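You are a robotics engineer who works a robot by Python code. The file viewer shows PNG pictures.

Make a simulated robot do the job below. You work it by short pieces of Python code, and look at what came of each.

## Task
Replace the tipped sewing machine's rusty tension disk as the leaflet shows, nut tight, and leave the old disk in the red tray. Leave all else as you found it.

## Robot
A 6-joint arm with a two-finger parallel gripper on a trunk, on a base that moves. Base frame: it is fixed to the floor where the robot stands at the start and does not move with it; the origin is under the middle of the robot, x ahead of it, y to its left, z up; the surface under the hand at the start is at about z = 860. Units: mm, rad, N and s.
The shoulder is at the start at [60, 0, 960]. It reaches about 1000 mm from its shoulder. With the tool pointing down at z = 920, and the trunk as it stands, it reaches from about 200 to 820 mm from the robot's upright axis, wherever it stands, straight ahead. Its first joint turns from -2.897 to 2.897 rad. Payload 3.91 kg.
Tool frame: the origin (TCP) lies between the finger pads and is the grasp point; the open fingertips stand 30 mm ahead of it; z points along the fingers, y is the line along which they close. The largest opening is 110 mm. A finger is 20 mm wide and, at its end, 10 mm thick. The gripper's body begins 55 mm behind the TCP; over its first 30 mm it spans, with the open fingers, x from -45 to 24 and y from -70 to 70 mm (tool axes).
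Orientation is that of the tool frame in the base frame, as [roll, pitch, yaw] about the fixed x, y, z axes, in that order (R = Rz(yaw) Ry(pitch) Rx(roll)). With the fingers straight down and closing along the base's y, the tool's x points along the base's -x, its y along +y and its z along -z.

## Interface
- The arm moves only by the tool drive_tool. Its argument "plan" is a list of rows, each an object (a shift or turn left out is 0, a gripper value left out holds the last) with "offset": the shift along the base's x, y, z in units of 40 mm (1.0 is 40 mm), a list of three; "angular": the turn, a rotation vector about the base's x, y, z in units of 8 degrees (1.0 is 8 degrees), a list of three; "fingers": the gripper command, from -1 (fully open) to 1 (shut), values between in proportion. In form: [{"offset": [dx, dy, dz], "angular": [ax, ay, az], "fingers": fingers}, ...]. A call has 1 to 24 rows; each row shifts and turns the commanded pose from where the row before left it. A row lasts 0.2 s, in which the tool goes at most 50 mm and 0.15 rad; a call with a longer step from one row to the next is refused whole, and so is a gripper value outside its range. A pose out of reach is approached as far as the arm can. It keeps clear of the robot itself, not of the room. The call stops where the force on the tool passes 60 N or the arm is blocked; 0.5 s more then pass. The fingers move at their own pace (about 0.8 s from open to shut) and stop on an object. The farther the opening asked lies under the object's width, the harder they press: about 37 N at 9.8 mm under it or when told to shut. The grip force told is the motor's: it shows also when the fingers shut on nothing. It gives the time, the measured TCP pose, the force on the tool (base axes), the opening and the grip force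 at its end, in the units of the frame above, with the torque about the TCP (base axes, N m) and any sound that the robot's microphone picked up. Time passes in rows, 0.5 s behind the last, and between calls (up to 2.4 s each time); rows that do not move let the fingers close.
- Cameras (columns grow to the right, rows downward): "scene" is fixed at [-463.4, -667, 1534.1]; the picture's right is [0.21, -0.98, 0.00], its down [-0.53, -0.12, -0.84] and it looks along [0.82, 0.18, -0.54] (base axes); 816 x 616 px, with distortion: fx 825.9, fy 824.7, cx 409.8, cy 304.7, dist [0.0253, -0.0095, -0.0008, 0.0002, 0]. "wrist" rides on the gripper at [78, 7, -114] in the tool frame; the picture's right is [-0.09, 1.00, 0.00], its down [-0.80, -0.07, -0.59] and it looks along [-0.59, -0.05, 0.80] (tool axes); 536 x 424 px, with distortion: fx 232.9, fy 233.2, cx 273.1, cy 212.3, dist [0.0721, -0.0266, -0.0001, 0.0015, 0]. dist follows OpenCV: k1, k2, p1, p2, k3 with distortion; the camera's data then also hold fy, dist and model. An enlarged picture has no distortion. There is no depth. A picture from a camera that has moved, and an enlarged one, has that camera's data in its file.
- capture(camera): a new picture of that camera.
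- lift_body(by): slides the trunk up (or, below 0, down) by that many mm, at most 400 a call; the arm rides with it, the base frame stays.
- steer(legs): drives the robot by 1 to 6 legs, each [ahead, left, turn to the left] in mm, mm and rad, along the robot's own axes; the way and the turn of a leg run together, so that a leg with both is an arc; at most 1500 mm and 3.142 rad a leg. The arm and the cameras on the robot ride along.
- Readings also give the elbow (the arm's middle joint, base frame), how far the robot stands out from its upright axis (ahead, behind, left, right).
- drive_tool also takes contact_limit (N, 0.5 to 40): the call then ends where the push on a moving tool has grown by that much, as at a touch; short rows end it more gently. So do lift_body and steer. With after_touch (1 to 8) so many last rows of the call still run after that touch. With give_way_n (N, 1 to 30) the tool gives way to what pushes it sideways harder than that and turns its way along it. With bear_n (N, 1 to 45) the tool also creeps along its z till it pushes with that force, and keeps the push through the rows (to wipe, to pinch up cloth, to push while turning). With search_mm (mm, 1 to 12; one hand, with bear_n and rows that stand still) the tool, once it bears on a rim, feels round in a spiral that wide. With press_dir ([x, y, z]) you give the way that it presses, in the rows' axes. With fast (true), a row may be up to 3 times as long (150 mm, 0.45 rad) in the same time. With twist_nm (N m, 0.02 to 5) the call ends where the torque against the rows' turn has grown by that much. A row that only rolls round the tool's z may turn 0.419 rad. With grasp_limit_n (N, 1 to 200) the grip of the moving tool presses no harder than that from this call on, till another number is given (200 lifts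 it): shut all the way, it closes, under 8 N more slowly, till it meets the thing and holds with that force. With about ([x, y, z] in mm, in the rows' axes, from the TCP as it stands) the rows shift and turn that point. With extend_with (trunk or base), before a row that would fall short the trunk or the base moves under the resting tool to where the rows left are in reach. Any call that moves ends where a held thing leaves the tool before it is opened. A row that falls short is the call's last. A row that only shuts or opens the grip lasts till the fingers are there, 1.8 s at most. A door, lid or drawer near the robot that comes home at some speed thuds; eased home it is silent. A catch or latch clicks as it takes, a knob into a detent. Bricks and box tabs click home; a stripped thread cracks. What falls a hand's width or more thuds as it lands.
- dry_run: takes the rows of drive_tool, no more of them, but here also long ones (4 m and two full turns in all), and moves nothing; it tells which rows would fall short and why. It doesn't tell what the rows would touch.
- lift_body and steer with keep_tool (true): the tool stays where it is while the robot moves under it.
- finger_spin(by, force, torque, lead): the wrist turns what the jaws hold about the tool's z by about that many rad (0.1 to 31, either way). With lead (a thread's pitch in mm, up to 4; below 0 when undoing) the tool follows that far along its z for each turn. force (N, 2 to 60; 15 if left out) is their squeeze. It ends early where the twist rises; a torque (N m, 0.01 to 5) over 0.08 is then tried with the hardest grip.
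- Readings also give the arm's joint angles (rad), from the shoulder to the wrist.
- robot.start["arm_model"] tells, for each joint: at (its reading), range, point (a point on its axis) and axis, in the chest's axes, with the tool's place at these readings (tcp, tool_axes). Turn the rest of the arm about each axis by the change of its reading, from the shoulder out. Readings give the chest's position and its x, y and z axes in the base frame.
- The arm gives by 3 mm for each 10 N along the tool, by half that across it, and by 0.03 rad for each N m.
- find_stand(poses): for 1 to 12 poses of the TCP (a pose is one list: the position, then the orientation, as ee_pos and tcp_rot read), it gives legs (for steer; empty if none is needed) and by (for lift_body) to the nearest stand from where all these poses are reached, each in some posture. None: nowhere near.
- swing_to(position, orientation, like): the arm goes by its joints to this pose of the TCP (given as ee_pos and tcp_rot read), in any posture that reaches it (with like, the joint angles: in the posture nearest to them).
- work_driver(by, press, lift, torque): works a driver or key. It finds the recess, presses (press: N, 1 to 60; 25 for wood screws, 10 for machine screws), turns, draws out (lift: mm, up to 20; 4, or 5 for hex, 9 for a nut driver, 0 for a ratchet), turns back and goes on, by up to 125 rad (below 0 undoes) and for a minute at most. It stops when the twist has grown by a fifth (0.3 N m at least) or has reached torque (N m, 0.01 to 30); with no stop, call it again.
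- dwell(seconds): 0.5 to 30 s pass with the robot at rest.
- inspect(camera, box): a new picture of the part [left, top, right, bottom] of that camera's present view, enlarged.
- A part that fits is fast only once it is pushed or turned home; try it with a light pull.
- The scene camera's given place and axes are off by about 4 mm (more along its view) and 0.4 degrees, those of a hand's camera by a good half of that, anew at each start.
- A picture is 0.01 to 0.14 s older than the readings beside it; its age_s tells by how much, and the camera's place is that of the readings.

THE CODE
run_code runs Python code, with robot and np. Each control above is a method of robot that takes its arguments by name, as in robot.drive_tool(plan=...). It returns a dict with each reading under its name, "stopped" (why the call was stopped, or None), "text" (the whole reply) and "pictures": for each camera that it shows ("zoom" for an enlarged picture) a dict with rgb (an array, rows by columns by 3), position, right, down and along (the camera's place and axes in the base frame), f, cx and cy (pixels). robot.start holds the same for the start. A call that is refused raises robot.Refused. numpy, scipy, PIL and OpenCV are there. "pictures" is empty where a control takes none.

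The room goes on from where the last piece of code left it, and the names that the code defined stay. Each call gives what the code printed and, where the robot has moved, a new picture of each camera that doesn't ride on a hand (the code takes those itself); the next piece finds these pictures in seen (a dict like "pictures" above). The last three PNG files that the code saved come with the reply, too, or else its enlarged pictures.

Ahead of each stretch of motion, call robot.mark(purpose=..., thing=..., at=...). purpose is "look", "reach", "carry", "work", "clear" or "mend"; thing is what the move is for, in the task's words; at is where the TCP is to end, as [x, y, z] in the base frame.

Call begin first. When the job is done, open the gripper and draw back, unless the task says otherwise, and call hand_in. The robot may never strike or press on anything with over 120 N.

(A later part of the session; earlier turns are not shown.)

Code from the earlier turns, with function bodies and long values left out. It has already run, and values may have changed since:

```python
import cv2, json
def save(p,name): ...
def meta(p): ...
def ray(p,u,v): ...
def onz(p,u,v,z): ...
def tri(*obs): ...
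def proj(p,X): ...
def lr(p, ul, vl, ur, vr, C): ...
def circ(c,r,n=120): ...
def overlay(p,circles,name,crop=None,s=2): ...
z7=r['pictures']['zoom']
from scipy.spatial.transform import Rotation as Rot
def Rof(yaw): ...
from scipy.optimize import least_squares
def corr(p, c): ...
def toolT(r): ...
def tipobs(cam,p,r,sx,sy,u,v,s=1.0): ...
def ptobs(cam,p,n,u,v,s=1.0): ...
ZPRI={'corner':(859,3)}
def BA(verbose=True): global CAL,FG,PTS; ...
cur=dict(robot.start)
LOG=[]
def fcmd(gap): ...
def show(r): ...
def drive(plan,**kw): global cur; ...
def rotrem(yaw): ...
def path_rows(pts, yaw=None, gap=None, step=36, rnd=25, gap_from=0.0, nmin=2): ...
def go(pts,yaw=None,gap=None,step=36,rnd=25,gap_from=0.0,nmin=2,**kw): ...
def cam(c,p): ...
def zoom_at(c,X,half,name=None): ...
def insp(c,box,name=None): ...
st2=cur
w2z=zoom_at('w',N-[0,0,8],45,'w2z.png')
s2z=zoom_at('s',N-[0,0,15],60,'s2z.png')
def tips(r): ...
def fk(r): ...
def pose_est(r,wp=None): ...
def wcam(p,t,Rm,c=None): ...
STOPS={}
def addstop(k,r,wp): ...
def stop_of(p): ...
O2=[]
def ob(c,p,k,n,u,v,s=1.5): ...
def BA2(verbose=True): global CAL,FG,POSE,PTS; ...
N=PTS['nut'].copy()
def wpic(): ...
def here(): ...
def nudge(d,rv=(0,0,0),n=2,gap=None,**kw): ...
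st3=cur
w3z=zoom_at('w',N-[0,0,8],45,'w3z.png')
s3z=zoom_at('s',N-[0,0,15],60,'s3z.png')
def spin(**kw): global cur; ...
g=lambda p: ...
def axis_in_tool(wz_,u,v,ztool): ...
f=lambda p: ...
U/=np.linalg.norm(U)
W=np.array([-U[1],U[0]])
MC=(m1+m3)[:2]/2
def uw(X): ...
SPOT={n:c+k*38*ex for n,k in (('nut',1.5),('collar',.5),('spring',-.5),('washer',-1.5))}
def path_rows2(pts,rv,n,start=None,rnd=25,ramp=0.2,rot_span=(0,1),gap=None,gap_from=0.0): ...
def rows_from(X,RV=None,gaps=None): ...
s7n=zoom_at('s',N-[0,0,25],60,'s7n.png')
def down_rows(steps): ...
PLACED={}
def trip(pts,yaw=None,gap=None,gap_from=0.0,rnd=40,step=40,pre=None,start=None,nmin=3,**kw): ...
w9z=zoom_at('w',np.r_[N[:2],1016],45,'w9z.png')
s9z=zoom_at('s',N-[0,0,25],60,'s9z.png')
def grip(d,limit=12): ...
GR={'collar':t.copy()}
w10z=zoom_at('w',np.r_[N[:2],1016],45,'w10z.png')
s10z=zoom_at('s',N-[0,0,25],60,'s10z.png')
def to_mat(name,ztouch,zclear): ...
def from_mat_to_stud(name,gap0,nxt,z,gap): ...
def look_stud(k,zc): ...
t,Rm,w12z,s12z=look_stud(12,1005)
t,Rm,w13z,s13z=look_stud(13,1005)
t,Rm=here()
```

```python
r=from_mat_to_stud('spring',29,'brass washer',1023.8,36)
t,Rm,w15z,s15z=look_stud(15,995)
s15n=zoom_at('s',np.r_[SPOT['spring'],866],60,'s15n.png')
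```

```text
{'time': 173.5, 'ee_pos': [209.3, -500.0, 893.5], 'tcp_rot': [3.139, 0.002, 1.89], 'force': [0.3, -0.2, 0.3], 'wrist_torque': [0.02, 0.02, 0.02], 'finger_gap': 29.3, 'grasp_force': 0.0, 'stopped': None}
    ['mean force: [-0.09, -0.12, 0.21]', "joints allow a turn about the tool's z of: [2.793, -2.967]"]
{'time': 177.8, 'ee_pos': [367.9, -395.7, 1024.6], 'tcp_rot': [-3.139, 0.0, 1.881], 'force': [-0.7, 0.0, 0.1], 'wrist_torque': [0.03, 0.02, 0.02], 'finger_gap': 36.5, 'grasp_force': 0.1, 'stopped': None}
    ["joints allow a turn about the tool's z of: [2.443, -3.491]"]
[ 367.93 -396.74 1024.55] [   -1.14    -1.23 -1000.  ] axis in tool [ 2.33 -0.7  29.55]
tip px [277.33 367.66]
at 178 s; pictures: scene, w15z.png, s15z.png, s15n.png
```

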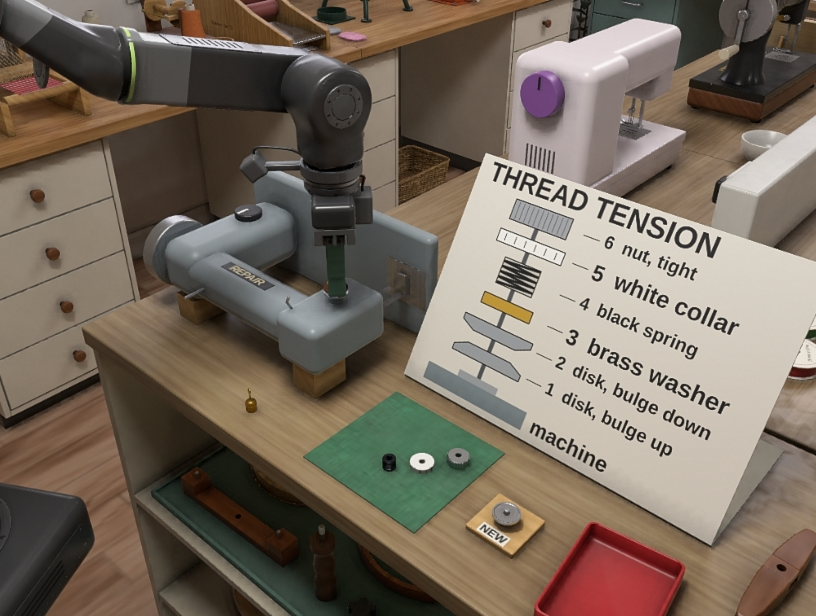

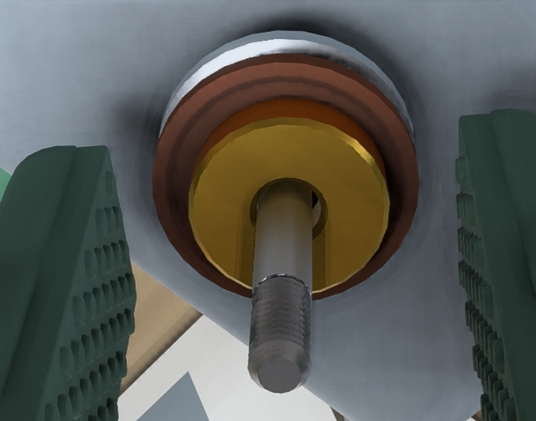

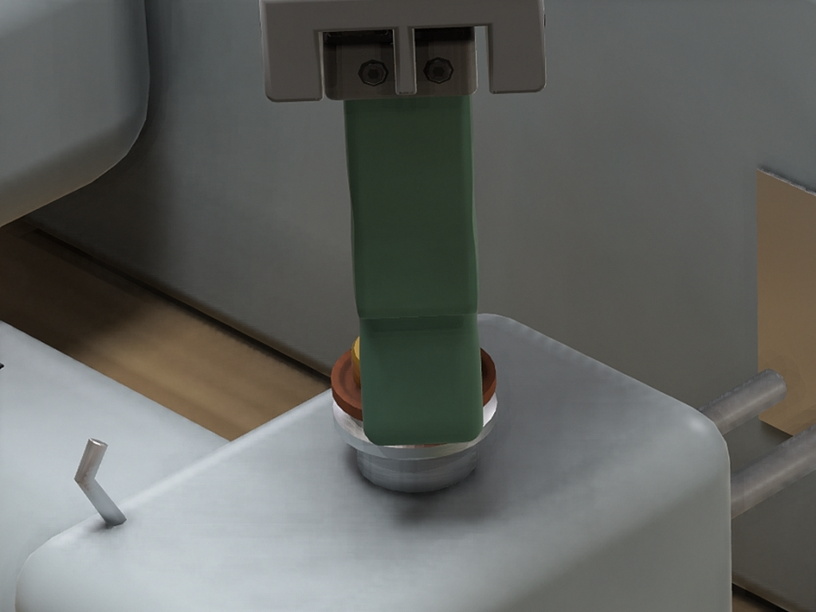

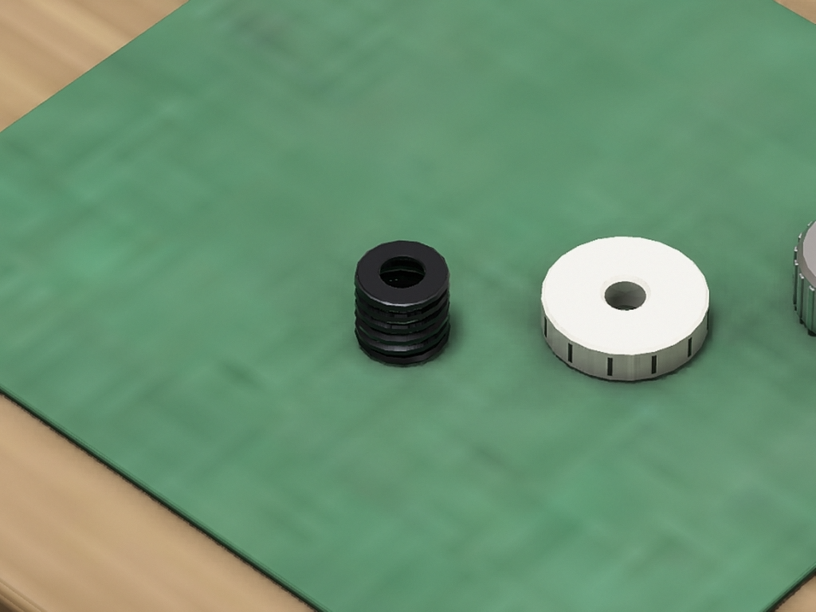

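```python
import ast
def parse(text):
    d={}
    for l in text.split('\n'):
        if ': ' in l:
            k,v=l.split(': ',1)
            try: d[k]=ast.literal_eval(v)
            except Exception: pass
    return d
RD={parse(x)['time']:parse(x) for x in LOG}; print(list(RD))
def finger_px(s,t,Rm,gap,sy=-1):
    im=s['rgb'].astype(float); g=(im[...,1]-(im[...,0]+im[...,2])/2)/(im.sum(2)/3+20)
    g=cv2.GaussianBlur(g,(0,0),0.7); m=(g>0.11)&(im[...,1]>im[...,0]+8)
    u0,v0=proj(cam('s',s),t+Rm@np.array([0,sy*(gap/2+8),15])); u0=int(round(u0)); mids=[]
    for v in range(int(round(v0))-6,int(round(v0))+7):
        a=u0
        while m[v,a-1]: a-=1
        b=u0
        while m[v,b+1]: b+=1
        mids.append(((a+b)/2,b-a))
    vb=[]
    for u in range(u0-10,u0+25):
        v=int(v0)
        while m[v+1,u]: v+=1
        vb.append(v+.5)
    return np.median(mids,0),v0,np.mean(vb)
data={2:(st2,w2z,s2z,None),3:(st3,w3z,s3z,None),9:(RD[151.1],w9z,s9z,(272.5,260.5)),10:(RD[152.8],w10z,s10z,(269.5,269)),12:(RD[164.6],w12z,s12z,(270,307)),13:(RD[166.1],w13z,s13z,(271.5,302)),15:(cur,w15z,s15z,(279,375))}
FP={}
for k,(r_,w_,s_,tp) in data.items():
    t_,R_,_=pose_est(r_,w_); fp=finger_px(s_,t_,R_,r_['finger_gap']); FP[k]=fp
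    print(k,fp,'pred mid',proj(cam('s',s_),t_+R_@np.array([0,-(r_['finger_gap']/2+8),15]))[0],'pred bottom',proj(cam('s',s_),t_+R_@np.array([0,-(r_['finger_gap']/2+8),29]))[1])
```

```text
[3.9, 5.2, 6.1, 28.9, 98.0, 139.8, 144.9, 146.5, 147.0, 151.1, 152.8, 157.7, 159.4, 159.9, 164.6, 166.1, 171.1, 173.0, 173.5, 177.8]
2 (array([411., 120.]), np.float64(300.800877151027), np.float64(381.12857142857143)) pred mid 410.97597906358885 pred bottom 369.0872154052956
3 (array([407.5, 121. ]), np.float64(286.78861412089367), np.float64(365.4428571428571)) pred mid 410.0271013071088 pred bottom 355.40037196867416
9 (array([408., 120.]), np.float64(281.04906570765934), np.float64(358.95714285714286)) pred mid 407.49323646601556 pred bottom 349.403311105258
10 (array([413.5, 119. ]), np.float64(263.2721951104071), np.float64(341.12857142857143)) pred mid 414.351529243647 pred bottom 330.987536450893
12 (array([414.5, 119. ]), np.float64(329.8239056009829), np.float64(409.07142857142856)) pred mid 417.3877666963256 pred bottom 396.98258427232116
13 (array([407.5, 119. ]), np.float64(309.0315827741565), np.float64(385.3285714285714)) pred mid 410.17197075059676 pred bottom 375.69260144555176
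15 (array([420., 118.]), np.float64(365.19541901256866), np.float64(442.6142857142857)) pred mid 425.84196358454227 pred bottom 431.83010714630336
at 178 s; pictures: none, as the robot has not moved
```

```python
PTS['stud']=np.r_[N[:2],1028.7]
for k,(r_,w_,s_,tp) in data.items():
    if k not in STOPS: addstop(k,r_,w_)
    if tp: ob('w',w_,k,'stud',tp[0],tp[1],1.0)
    if k!=2: ob('s',s_,k,('mid',-1,8,15),FP[k][0][0],None,.15)
    ob('s',s_,k,('bot',),None,FP[k][2],.15)
ob('w',w3z,3,'nut',276.5,254,1.2); ob('s',s7n,None,'stud',404.8,200.9,.15)
ob('w',w9z,9,('tip',1,1),453.5,96.5,1.5);ob('w',w9z,9,('tip',1,-1),66,129,1.5);ob('w',w15z,15,('tip',1,1),458.5,116.5,1.5);ob('w',w15z,15,('tip',1,-1),108,145.5,1.5)
BOT=np.array([1.0,0.0])
def BA2(verbose=True):
    global CAL,PTS,FG,POSE,BOT
    names=sorted({o[3] for o in O2 if isinstance(o[3],str)}); ks=sorted(STOPS)
    X0=[PTS[n] for n in names]
    x0=np.concatenate([CAL['s'],CAL['w'],FG,BOT,np.zeros(6*len(ks)),np.ravel(X0)]); m=17+6*len(ks)
    def unpack(x):
        T={k:(STOPS[k]['t']+x[17+6*i:20+6*i],Rot.from_rotvec(x[20+6*i:23+6*i]).as_matrix()@STOPS[k]['R']) for i,k in enumerate(ks)}
        return T,dict(zip(names,x[m:].reshape(-1,3)))
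    def res(x,det=False):
        e,ez,ex=x[12:15]; T,P=unpack(x)
        R=[x[:3]/np.array([3,3,6]),x[3:6]/0.006,x[6:9]/np.array([2,2,4.5]),x[9:12]/0.004,[(e-0.6)/0.7,ez/0.3,ex/0.5,x[15]/3,x[16]/.1],(x[17:m].reshape(-1,6)/np.array([.45,.45,.45,.001,.001,.001])).ravel()]
        D=[]
        for c,p,k,n,u,v,s in O2:
            if isinstance(n,str): X=P[n]
            elif n[0]=='tip': X=T[k][0]+T[k][1]@np.array([n[1]*(10+ex),n[2]*(STOPS[k]['gap']/2+e),30+ez])
            elif n[0]=='bot': X=T[k][0]+T[k][1]@np.array([0,-(STOPS[k]['gap']/2+8),30+x[15]])
            else: X=T[k][0]+T[k][1]@np.array([x[16],n[1]*(STOPS[k]['gap']/2+n[2]),n[3]])
            q=corr(p,x[:6]) if c=='s' else wcam(p,*T[k],x[6:12])
            uv=proj(q,X); d=(np.array([uv[0]-u]) if v is None else np.array([uv[1]-v]) if u is None else uv-[u,v])/p['f']*1000
            R.append(d/s); D.append((c,k,n,d/s))
        for n,(z,s) in ZPRI.items():
            if n in P: R.append([(P[n][2]-z)/s])
        if 'stud' in P: R.append((P['stud']-P['nut'])[:2]/.15)
        return D if det else np.concatenate(R)
    sol=least_squares(res,x0,x_scale='jac'); x=sol.x
    CAL={'s':x[:6],'w':x[6:12]}; FG=x[12:15]; BOT=x[15:17]; POSE,PTS=unpack(x)
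    sd=np.sqrt(np.diag(np.linalg.inv(sol.jac.T@sol.jac)))
    if verbose:
        print('cost',sol.cost,'scene',x[:3],x[3:6]*1000,'wrist',x[6:9],x[9:12]*1000,'finger',FG,BOT)
        for i,n in enumerate(names): print(n,PTS[n],'+-',sd[m+3*i:m+3+3*i])
        for k in ks: print('stop',k,POSE[k][0],POSE[k][0]-STOPS[k]['t'])
        print([(a,k,b,np.round(d,1).tolist()) for a,k,b,d in res(x,True) if np.abs(d).max()>1.5])
ZPRI['m1']=(861.6,.7);ZPRI['m3']=(861.6,.7);ZPRI['m4']=(861.6,.7)
BA2()
S=PTS['stud']; t,Rm=POSE[15]; print('axis in tool',Rm.T@(np.r_[S[:2],995]-t))
sN=cam('s',s7n)
for n,(u,v) in dict(rimtop_front=(420/4+310,948/4+180),rimbot_front=(420/4+310,997/4+180),d1top_front=(420/4+310,1074/4+180)).items():
    o,d=ray(sN,u,v); rr=15; dd=d[:2]/np.linalg.norm(d[:2]); tt=((S[:2]-o[:2])@dd-rr)/np.linalg.norm(d[:2]); print(n,o+d*tt)
```

```text
3 [ 367.06 -395.36 1050.58] from [[366.7, -395.3, 1050.3], [366.9, -395.0, 1051.0], [367.6, -395.7, 1050.4]]
9 [ 365.78 -394.72 1044.07] from [[365.8, -394.3, 1044.1], [365.3, -395.5, 1045.6], [366.3, -394.3, 1042.5]]
10 [ 366.71 -396.01 1043.41] from [[366.7, -395.7, 1043.1], [366.3, -396.6, 1044.2], [367.2, -395.7, 1042.9]]
12 [ 366.06 -396.04 1031.33] from [[366.6, -395.6, 1031.5], [365.2, -396.8, 1031.2], [366.4, -395.8, 1031.3]]
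13 [ 366.07 -394.85 1030.74] from [[366.4, -395.9, 1030.1], [365.6, -395.0, 1030.9], [366.2, -393.7, 1031.2]]
15 [ 367.93 -396.74 1024.55] from [[367.9, -395.7, 1024.6], [366.6, -397.2, 1024.3], [369.3, -397.3, 1024.8]]
cost 12.900527500766152 scene [ 0.3   1.23 10.35] [-3.06  1.29 -5.45] wrist [ 2.17 -0.5   6.39] [-1.21 -0.19  2.33] finger [ 0.86 -0.21 -0.24] [0.82 0.02]
corner [386.67  -9.54 858.8 ] +- [1.18 1.14 1.52]
dial [ 539.52 -211.1   989.02] +- [2.41 1.26 2.09]
guide [ 332.69 -346.07  991.92] +- [0.42 0.34 0.59]
m1 [ 343.34 -476.28  861.37] +- [0.72 0.61 0.57]
m3 [ 121.51 -546.85  861.39] +- [0.9  0.68 0.56]
m4 [ 204.05 -398.7   861.21] +- [0.73 0.57 0.54]
newc [ 150.35 -638.13  882.08] +- [0.99 0.7  0.91]
nut [ 366.55 -394.93 1031.18] +- [0.2  0.25 0.46]
peg [ 150.65 -637.97  886.28] +- [0.99 0.7  0.91]
stud [ 366.52 -394.94 1029.  ] +- [0.19 0.22 0.38]
stop 0 [ 400.59 -179.08 1230.42] [ 0.09  0.04 -0.1 ]
stop 1 [ 363.77 -397.21 1074.97] [-0.09 -0.42  0.09]
stop 2 [ 367.94 -394.06 1046.86] [-0.04 -0.28 -0.15]
stop 3 [ 366.84 -395.31 1050.87] [-0.22  0.05  0.29]
stop 9 [ 365.91 -395.07 1044.31] [ 0.12 -0.34  0.24]
stop 10 [ 366.91 -396.05 1043.43] [ 0.2  -0.04  0.02]
stop 12 [ 366.13 -395.82 1031.07] [ 0.06  0.22 -0.26]
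stop 13 [ 366.28 -394.63 1030.83] [0.21 0.22 0.09]
stop 15 [ 367.55 -396.18 1024.73] [-0.38  0.56  0.18]
[]
axis in tool [ 1.51 -0.56 29.73]
rimtop_front [ 352.24 -399.52  992.72]
rimbot_front [ 352.2  -399.41  990.11]
d1top_front [ 352.14 -399.24  986.  ]
at 178 s; pictures: none, as the robot has not moved
```

```python
N[:2]=S[:2]
def look_stud(k,zc,extra=None):
    w=zoom_at('w',np.r_[N[:2],zc+6],45,f'w{k}z.png'); s=zoom_at('s',N-[0,0,25],60,f's{k}z.png')
    t,Rm,_=pose_est(cur,w)
    try: fp=finger_px(s,t,Rm,cur['finger_gap'])
    except Exception as e: fp=None; print('no finger',e)
    VIEW[k]=(dict(cur),w,s,fp)
    t2=refine(k)
    print('read',t,'refined',t2,Rm[:,2]*1000,'axis in tool',Rm.T@(np.r_[N[:2],zc]-t2),'tip px',proj(wcam(w,t2,Rm),S))
    return t2,Rm,w,s
VIEW={}
def refine(k,tp=None):
    r_,w,s,fp=VIEW[k]; t,Rm,_=pose_est(r_,w); g=r_['finger_gap']; sc_=cam('s',s)
    def res(x):
        R=[(x-t)/.45]
        if fp is not None:
            R.append([(proj(sc_,x+Rm@np.array([BOT[1],-(g/2+8),15]))[0]-fp[0][0])/s['f']*1000/.15,(proj(sc_,x+Rm@np.array([0,-(g/2+8),30+BOT[0]]))[1]-fp[2])/s['f']*1000/.15])
        if tp is not None: R.append((proj(wcam(w,x,Rm),S)-tp)/w['f']*1000/1.0)
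        return np.concatenate(R)
    return least_squares(res,t).x
r=grip(np.array([-0.9,1.1,-0.3]),limit=12)
t,Rm,w16z,s16z=look_stud(16,995); GR['washer']=t.copy()
```

```text
{'time': 179.5, 'ee_pos': [367.5, -395.3, 1024.8], 'tcp_rot': [-3.138, -0.006, 1.882], 'force': [-0.5, 0.0, 0.3], 'wrist_torque': [-0.02, 0.0, 0.04], 'finger_gap': 21.2, 'grasp_force': 9.8, 'stopped': None}
    ["joints allow a turn about the tool's z of: [2.443, -3.491]"]
read [ 367.14 -395.38 1024.23] refined [ 367.12 -395.23 1024.27] [  -4.34    3.12 -999.99] axis in tool [ 0.33 -0.39 29.28] tip px [269.29 356.9 ]
at 180 s; pictures: scene, w16z.png, s16z.png
```

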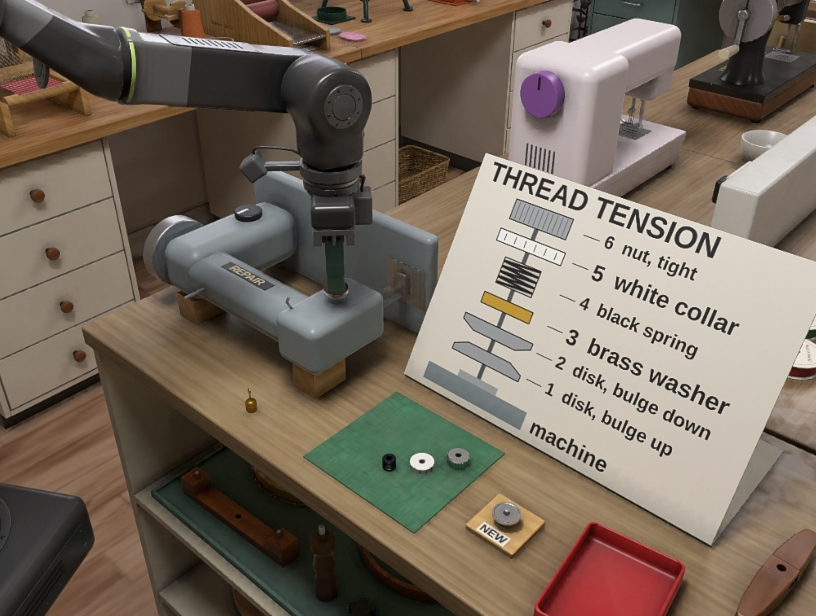

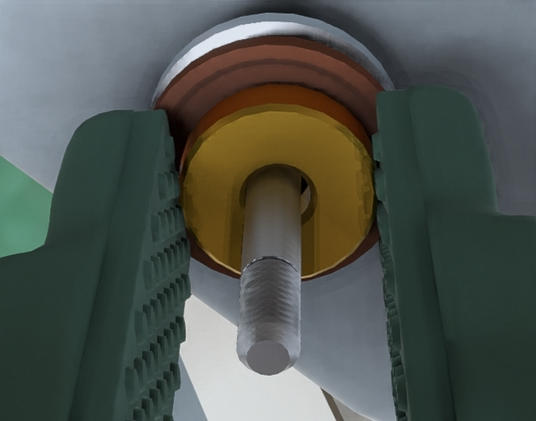

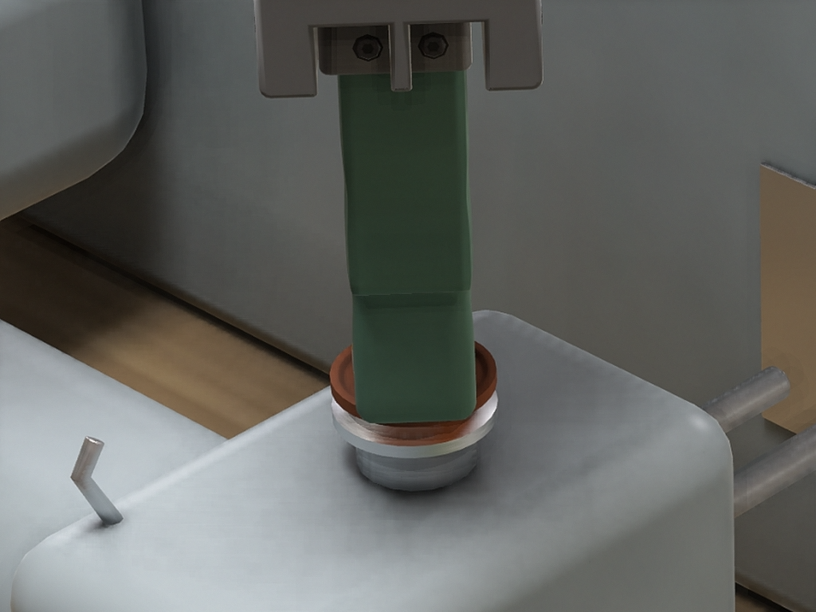

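```python
r=to_mat('washer',894.2,1067)
t,Rm=here(); print(t,Rm[:,2]*1000)
w17z=zoom_at('w',t-[0,0,28],45,'w17z.png'); s17z=zoom_at('s',t-[0,0,28],60,'s17z.png'); save(wpic(),'w17.png')
```

```text
{'time': 184.3, 'ee_pos': [196.2, -460.5, 900.1], 'tcp_rot': [-3.139, 0.001, 1.881], 'force': [-0.4, 0.0, 0.3], 'wrist_torque': [-0.01, -0.02, 0.0], 'finger_gap': 20.7, 'grasp_force': 10.3, 'stopped': None}
    ["joints allow a turn about the tool's z of: [2.793, -2.967]"]
{'time': 186.4, 'ee_pos': [196.1, -462.0, 893.8], 'tcp_rot': [-3.139, 0.003, 1.881], 'force': [-0.2, -0.8, 1.1], 'wrist_torque': [0.02, -0.01, 0.01], 'finger_gap': 20.7, 'grasp_force': 10.7, 'stopped': "stopped in row 8: the force on the tool changed by as much as was asked; the commanded pose now lies on the row's line, as far along as the tool got"}
    ["joints allow a turn about the tool's z of: [2.793, -2.967]", "stopped in row 8: the force on the tool changed by as much as was asked; the commanded pose now lies on the row's line, as far along as the tool got"]
[ 195.96 -462.38  893.25] [  -1.26   -4.2  -999.99]
at 186 s; pictures: scene, w17z.png, s17z.png, w17.png
```

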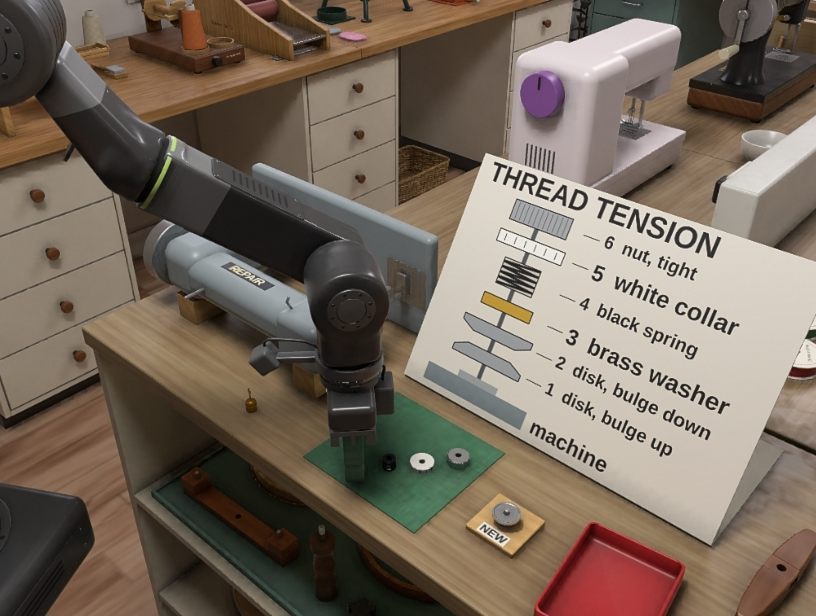

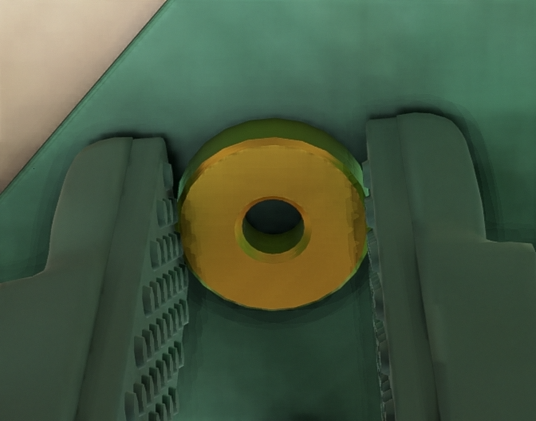

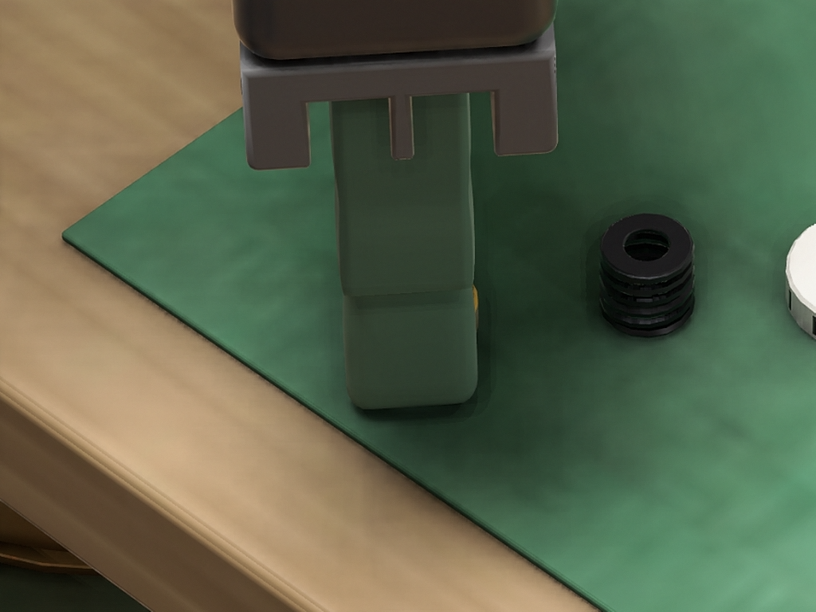

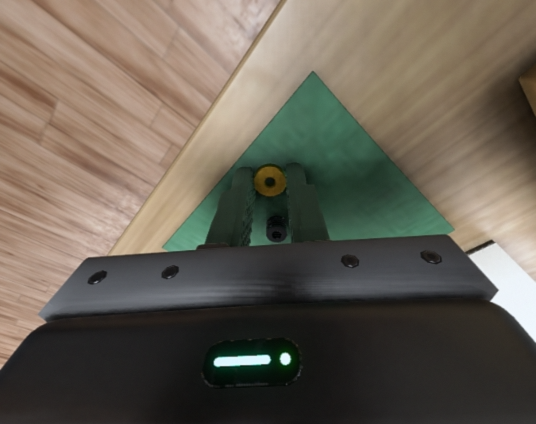

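```python
r=from_mat_to_stud('washer',34,'rusty tension disk',1017.8,42)
t,Rm,w18z,s18z=look_stud(18,990)
s18n=zoom_at('s',np.r_[SPOT['washer'],866],60,'s18n.png')
```

```text
{'time': 187.2, 'ee_pos': [196.0, -461.9, 894.2], 'tcp_rot': [-3.139, 0.001, 1.881], 'force': [-0.2, 0.8, -0.3], 'wrist_torque': [0.01, -0.03, -0.04], 'finger_gap': 33.6, 'grasp_force': 0.1, 'stopped': None}
    ['mean force: [-0.07, -0.02, 0.18]', "joints allow a turn about the tool's z of: [2.793, -2.967]"]
{'time': 191.7, 'ee_pos': [368.5, -395.5, 1016.1], 'tcp_rot': [-3.14, 0.001, 1.889], 'force': [0.0, -0.5, 0.0], 'wrist_torque': [0.01, 0.02, 0.0], 'finger_gap': 41.6, 'grasp_force': 0.1, 'stopped': None}
    ["joints allow a turn about the tool's z of: [2.443, -3.491]"]
read [ 367.09 -395.44 1016.63] refined [ 367.3  -395.24 1017.04] [  -1.02   -3.11 -999.99] axis in tool [ 0.59 -0.6  27.04] tip px [265.98 399.3 ]
at 192 s; pictures: scene, w18z.png, s18z.png, s18n.png
```

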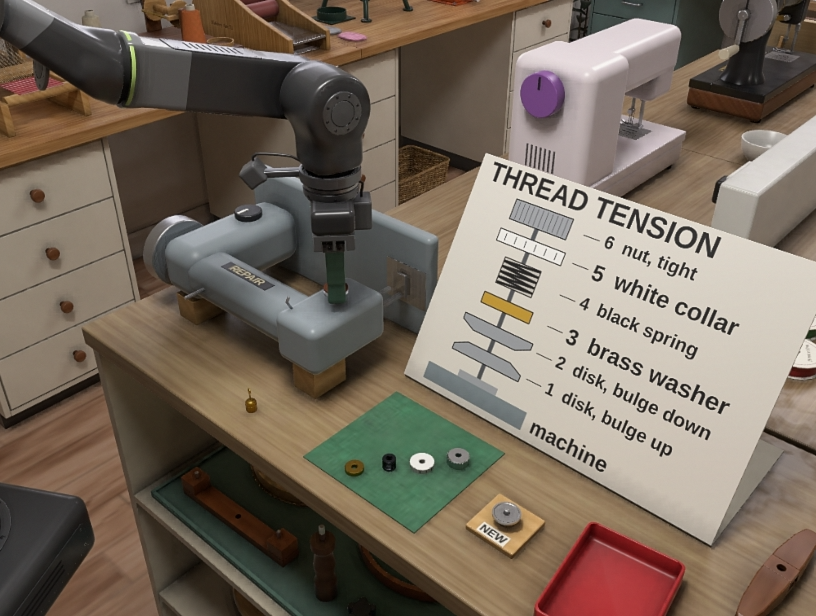

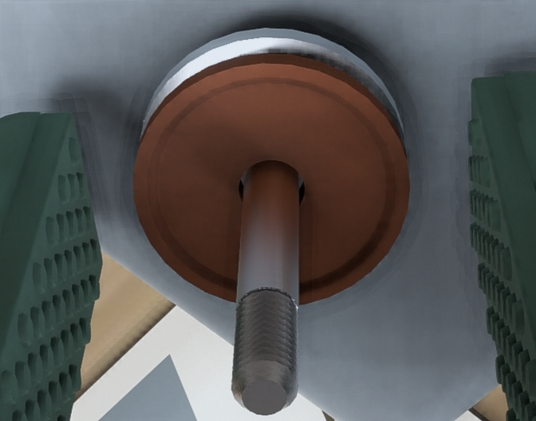

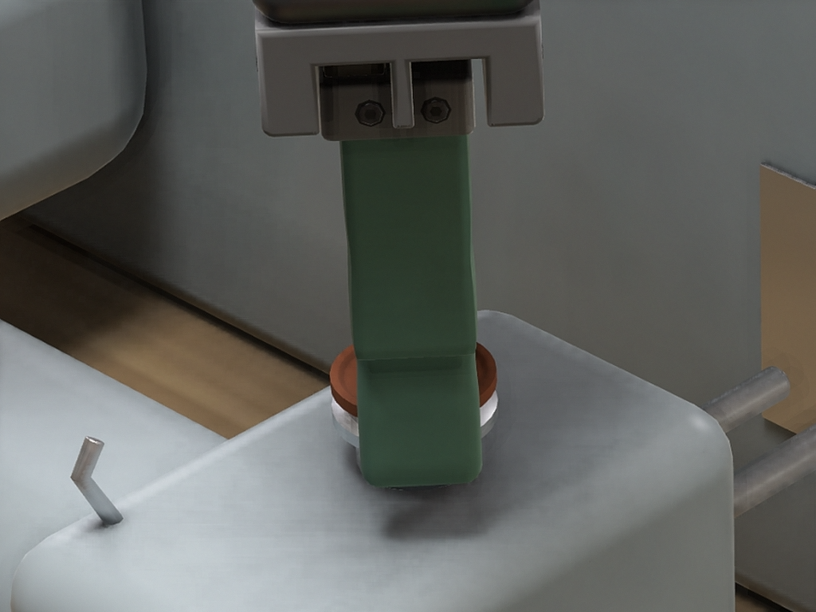

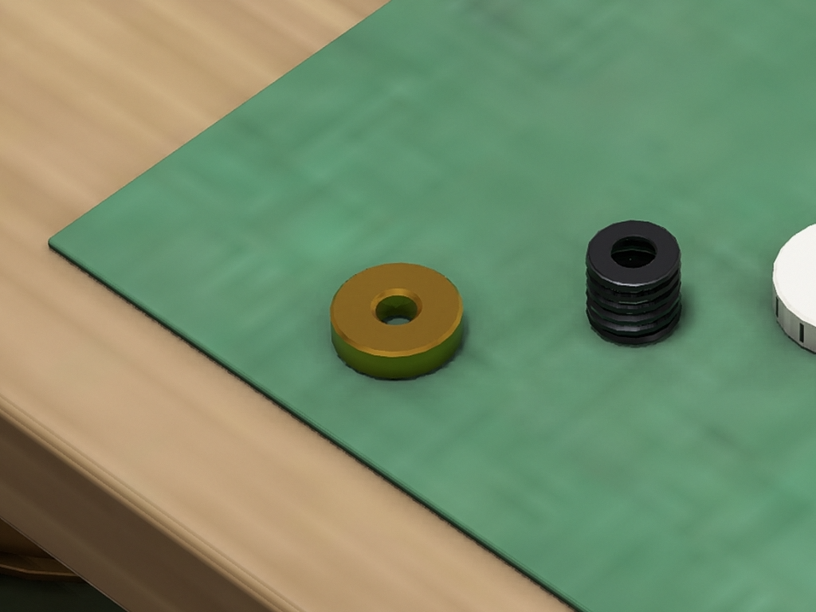

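```python
t=refine(18,(265,396)); print(t)
r=grip(np.array([N[0],N[1],1018.1])-t,limit=12)
t,Rm,w19z,s19z=look_stud(19,990); GR['rusty']=t.copy()
# tray geometry from the scene
sc7=cam('s',z7)
for z in (880,885,890):
    print(z,[uw(onz(sc7,u,v,z)).round(0).tolist() for u,v in ((345,247),(705,410),(128,575))])
print('floor corners',[uw(onz(sc7,u,v,862)).round(0).tolist() for u,v in ((352,315),(662,462))])
print('new',uw(PTS['newc']))
```

```text
[ 367.37 -395.35 1017.16]
{'time': 193.5, 'ee_pos': [366.1, -394.5, 1018.0], 'tcp_rot': [-3.137, -0.005, 1.889], 'force': [1.0, 0.0, 0.1], 'wrist_torque': [-0.02, -0.04, 0.01], 'finger_gap': 29.2, 'grasp_force': 10.9, 'stopped': None}
    ["joints allow a turn about the tool's z of: [2.443, -3.491]"]
read [ 366.34 -394.65 1017.86] refined [ 366.4  -394.61 1017.98] [  -4.05    1.98 -999.99] axis in tool [-0.45  0.1  27.98] tip px [286.09 393.48]
880 [[221.0, 40.0, 880.0], [318.0, 54.0, 880.0], [236.0, -86.0, 880.0]]
885 [[223.0, 35.0, 885.0], [320.0, 49.0, 885.0], [238.0, -89.0, 885.0]]
890 [[225.0, 31.0, 890.0], [321.0, 45.0, 890.0], [240.0, -93.0, 890.0]]
floor corners [[228.0, 36.0, 862.0], [313.0, 47.0, 862.0]]
new [150.85 -10.11 882.08]
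at 194 s; pictures: scene, w19z.png, s19z.png
```

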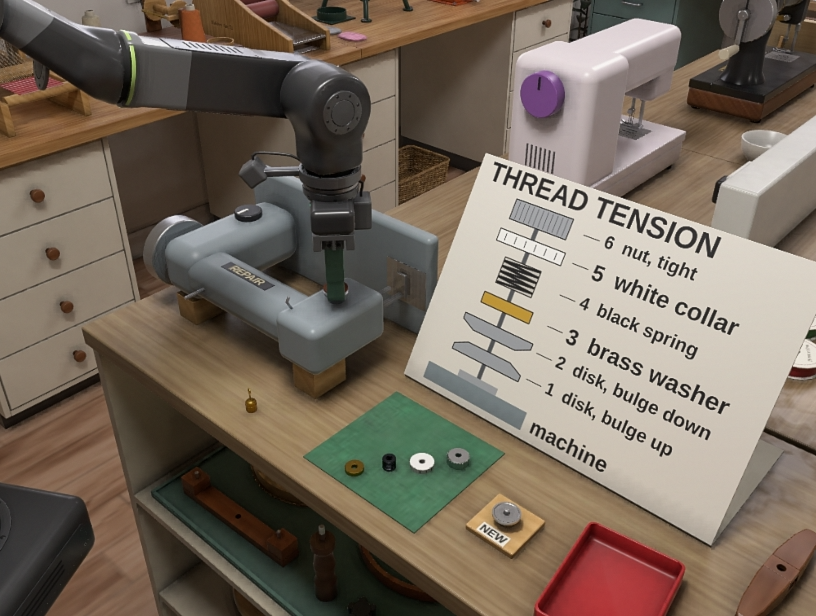

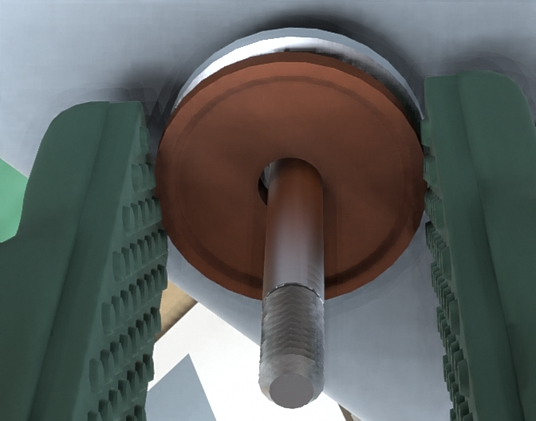

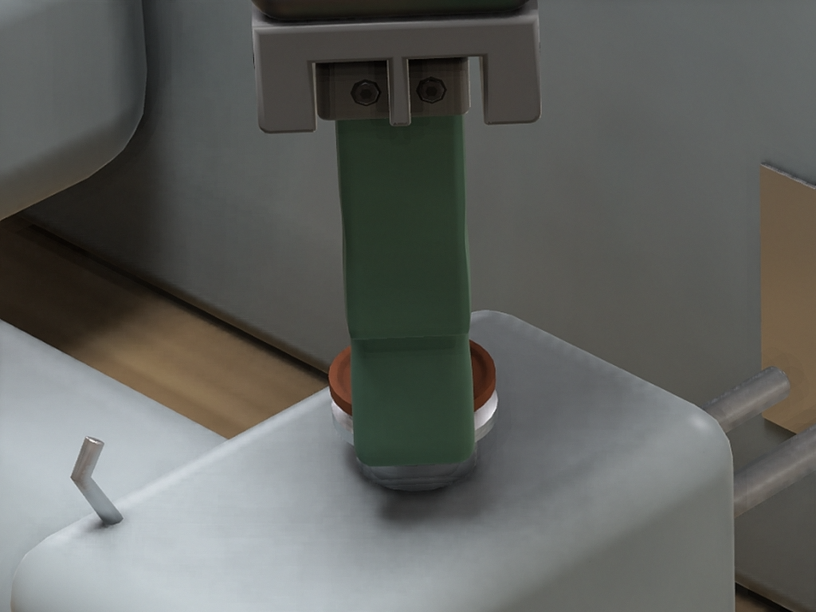

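```python
TR=MC+273*U-18*W; print(TR)
robot.mark(purpose='carry',thing='rusty tension disk',at=[TR[0],TR[1],892])
t,Rm=here()
# straight off the stud first, gently
r=drive([dict(offset=[0.1/40*(i==0),0,s/40]) for i,s in enumerate([1.5,3.5,6,8,9,10,10])])
t,Rm=here(); print(t)
w20z=zoom_at('w',t-[0,0,28],50,'w20z.png'); s20z=zoom_at('s',N-[0,0,15],60,'s20z.png')
```

```text
[  84.05 -741.02]
{'time': 195.4, 'ee_pos': [367.5, -392.3, 1064.3], 'tcp_rot': [-3.137, -0.005, 1.889], 'force': [-0.1, 0.6, 0.9], 'wrist_torque': [0.01, -0.01, -0.02], 'finger_gap': 28.8, 'grasp_force': 9.7, 'stopped': None}
    ["joints allow a turn about the tool's z of: [2.443, -3.491]"]
[ 367.28 -393.33 1064.54]
at 195 s; pictures: scene, w20z.png, s20z.png
```

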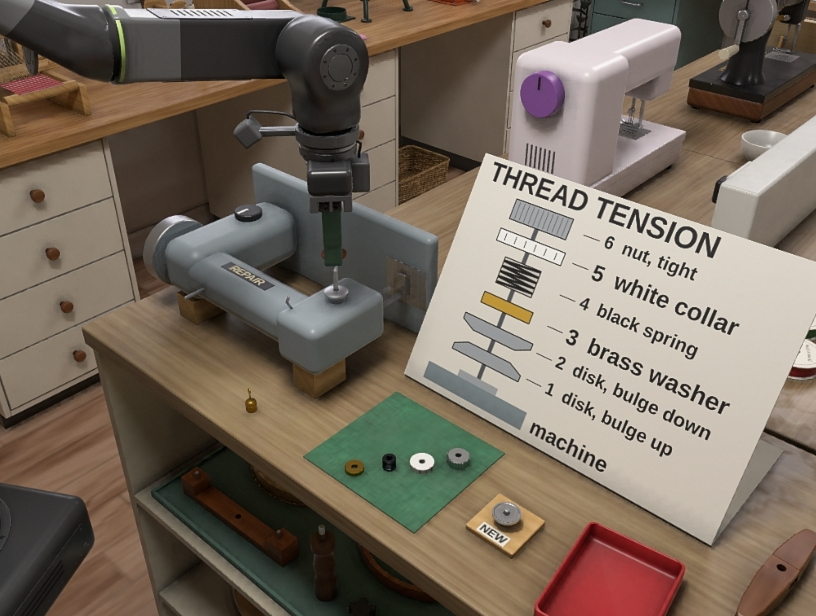

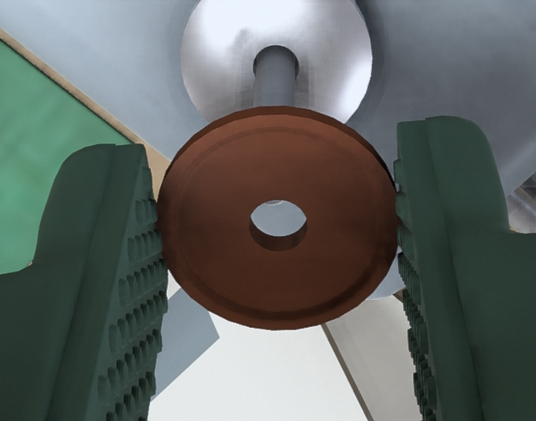

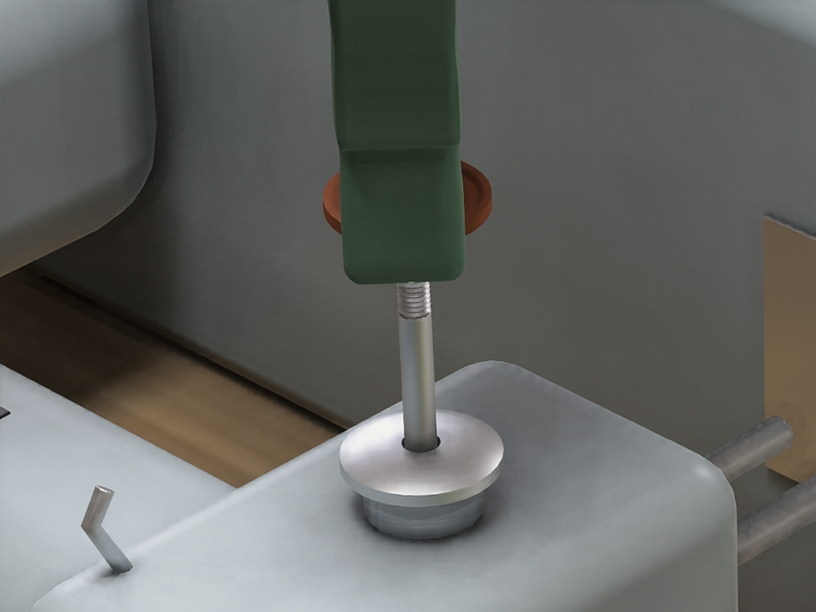

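```python
r=trip([[t[0]-8,t[1]-12,1085],[TR[0],TR[1],1010],[TR[0],TR[1],900]],rnd=[20,80],step=34)
t,Rm=here(); print(t,Rm[:,2]*1000)
w21=wpic(); save(w21,'w21.png'); s21z=insp('s',[500,480,716,616],'s21z.png'); w21z=zoom_at('w',t-[0,0,28],60,'w21z.png')
```

```text
{'time': 200.6, 'ee_pos': [83.2, -742.5, 900.0], 'tcp_rot': [-3.141, 0.001, 1.89], 'force': [0.7, -0.5, -0.7], 'wrist_torque': [0.01, 0.02, -0.01], 'finger_gap': 28.8, 'grasp_force': 10.0, 'stopped': None}
    ["joints allow a turn about the tool's z of: [3.142, -2.793]"]
[  82.54 -742.36  900.39] [    0.25    -2.35 -1000.  ]
at 201 s; pictures: scene, w21.png, s21z.png, w21z.png
```

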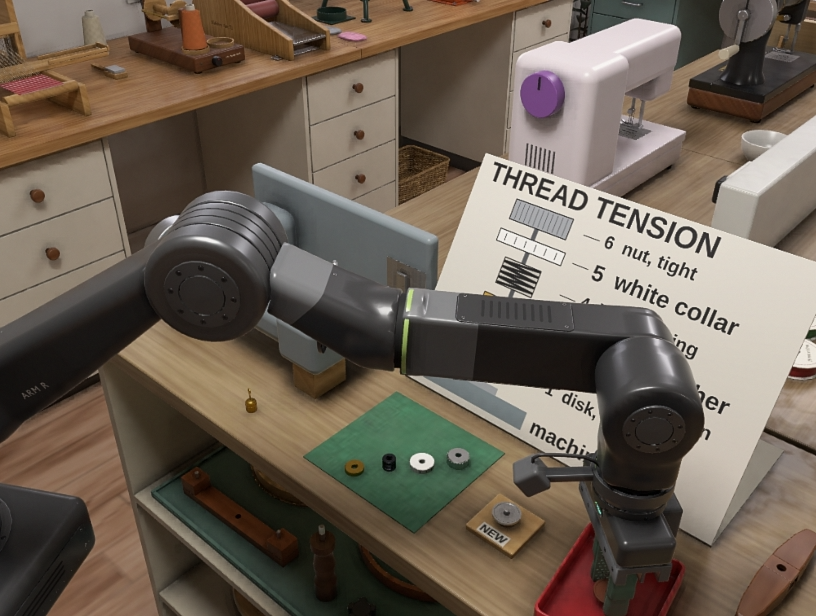

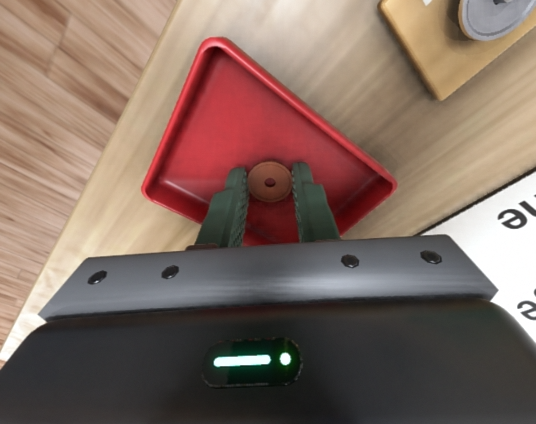

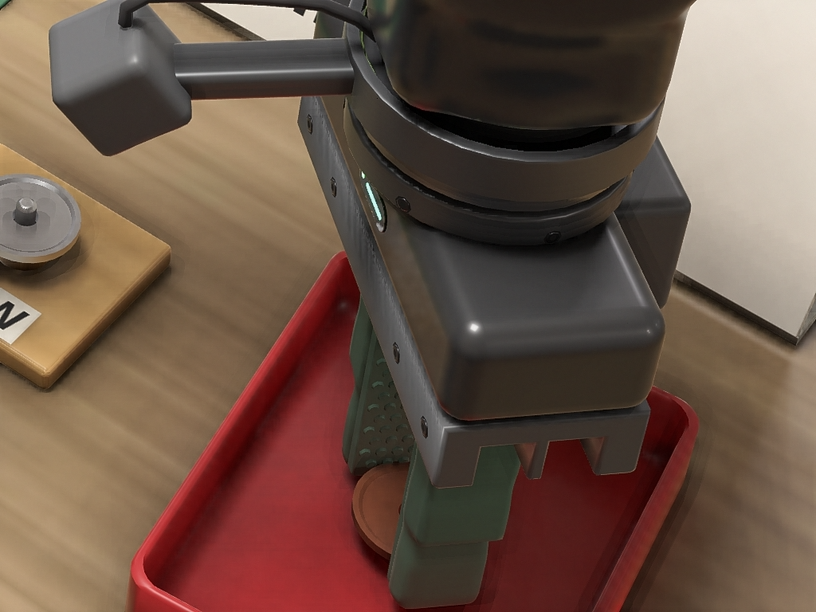

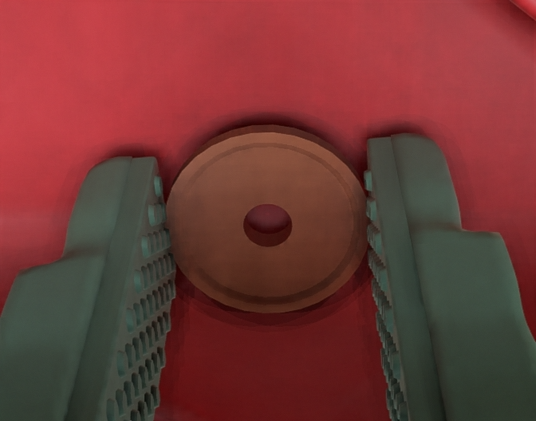

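```python
r=drive(down_rows([2,2]+[1]*8),contact_limit=2.0)
assert r['stopped']
t,Rm=here(); print(t)
robot.mark(purpose='clear',thing='rusty tension disk',at=list(t))
drive([dict(fingers=fcmd(42))])
ND=PTS['newc'].copy()
robot.mark(purpose='reach',thing='new tension disk',at=[ND[0],ND[1],908.5])
r=trip([[t[0],t[1],950],[ND[0],ND[1],950],[ND[0],ND[1],909]],rnd=[28,24],step=26)
t,Rm=here(); print(t,Rm[:,2]*1000)
st22=cur
w22z=zoom_at('w',ND,45,'w22z.png'); s22z=zoom_at('s',ND,60,'s22z.png'); s22t=insp('s',[500,480,716,616],'s22t.png')
print(proj(wcam(w22z,t,Rm),[PTS['peg'],ND]))
```

```text
{'time': 202.7, 'ee_pos': [83.3, -741.6, 893.5], 'tcp_rot': [-3.141, 0.001, 1.89], 'force': [-0.1, -0.1, -0.6], 'wrist_torque': [0.02, 0.01, 0.0], 'finger_gap': 28.8, 'grasp_force': 8.9, 'stopped': "stopped in row 8: the force on the tool changed by as much as was asked; the commanded pose now lies on the row's line, as far along as the tool got"}
    ["joints allow a turn about the tool's z of: [3.142, -2.793]", "stopped in row 8: the force on the tool changed by as much as was asked; the commanded pose now lies on the row's line, as far along as the tool got"]
[  83.13 -742.09  893.65]
{'time': 203.2, 'ee_pos': [82.8, -741.7, 893.7], 'tcp_rot': [-3.141, -0.001, 1.89], 'force': [-0.3, 1.0, -0.2], 'wrist_torque': [0.0, 0.01, 0.0], 'finger_gap': 41.8, 'grasp_force': 0.1, 'stopped': None}
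    ['mean force: [-0.06, -0.39, -0.12]', "joints allow a turn about the tool's z of: [3.142, -2.793]"]
{'time': 206.3, 'ee_pos': [152.3, -638.7, 910.9], 'tcp_rot': [-3.141, -0.001, 1.89], 'force': [-0.4, 0.1, 0.5], 'wrist_torque': [0.01, 0.01, 0.01], 'finger_gap': 41.8, 'grasp_force': 0.1, 'stopped': None}
    ["joints allow a turn about the tool's z of: [2.967, -2.793]"]
[ 151.97 -638.49  910.69] [    0.04    -0.73 -1000.  ]
[[267.63 233.52]
 [265.34 215.64]]
at 206 s; pictures: scene, w22z.png, s22z.png, s22t.png
```

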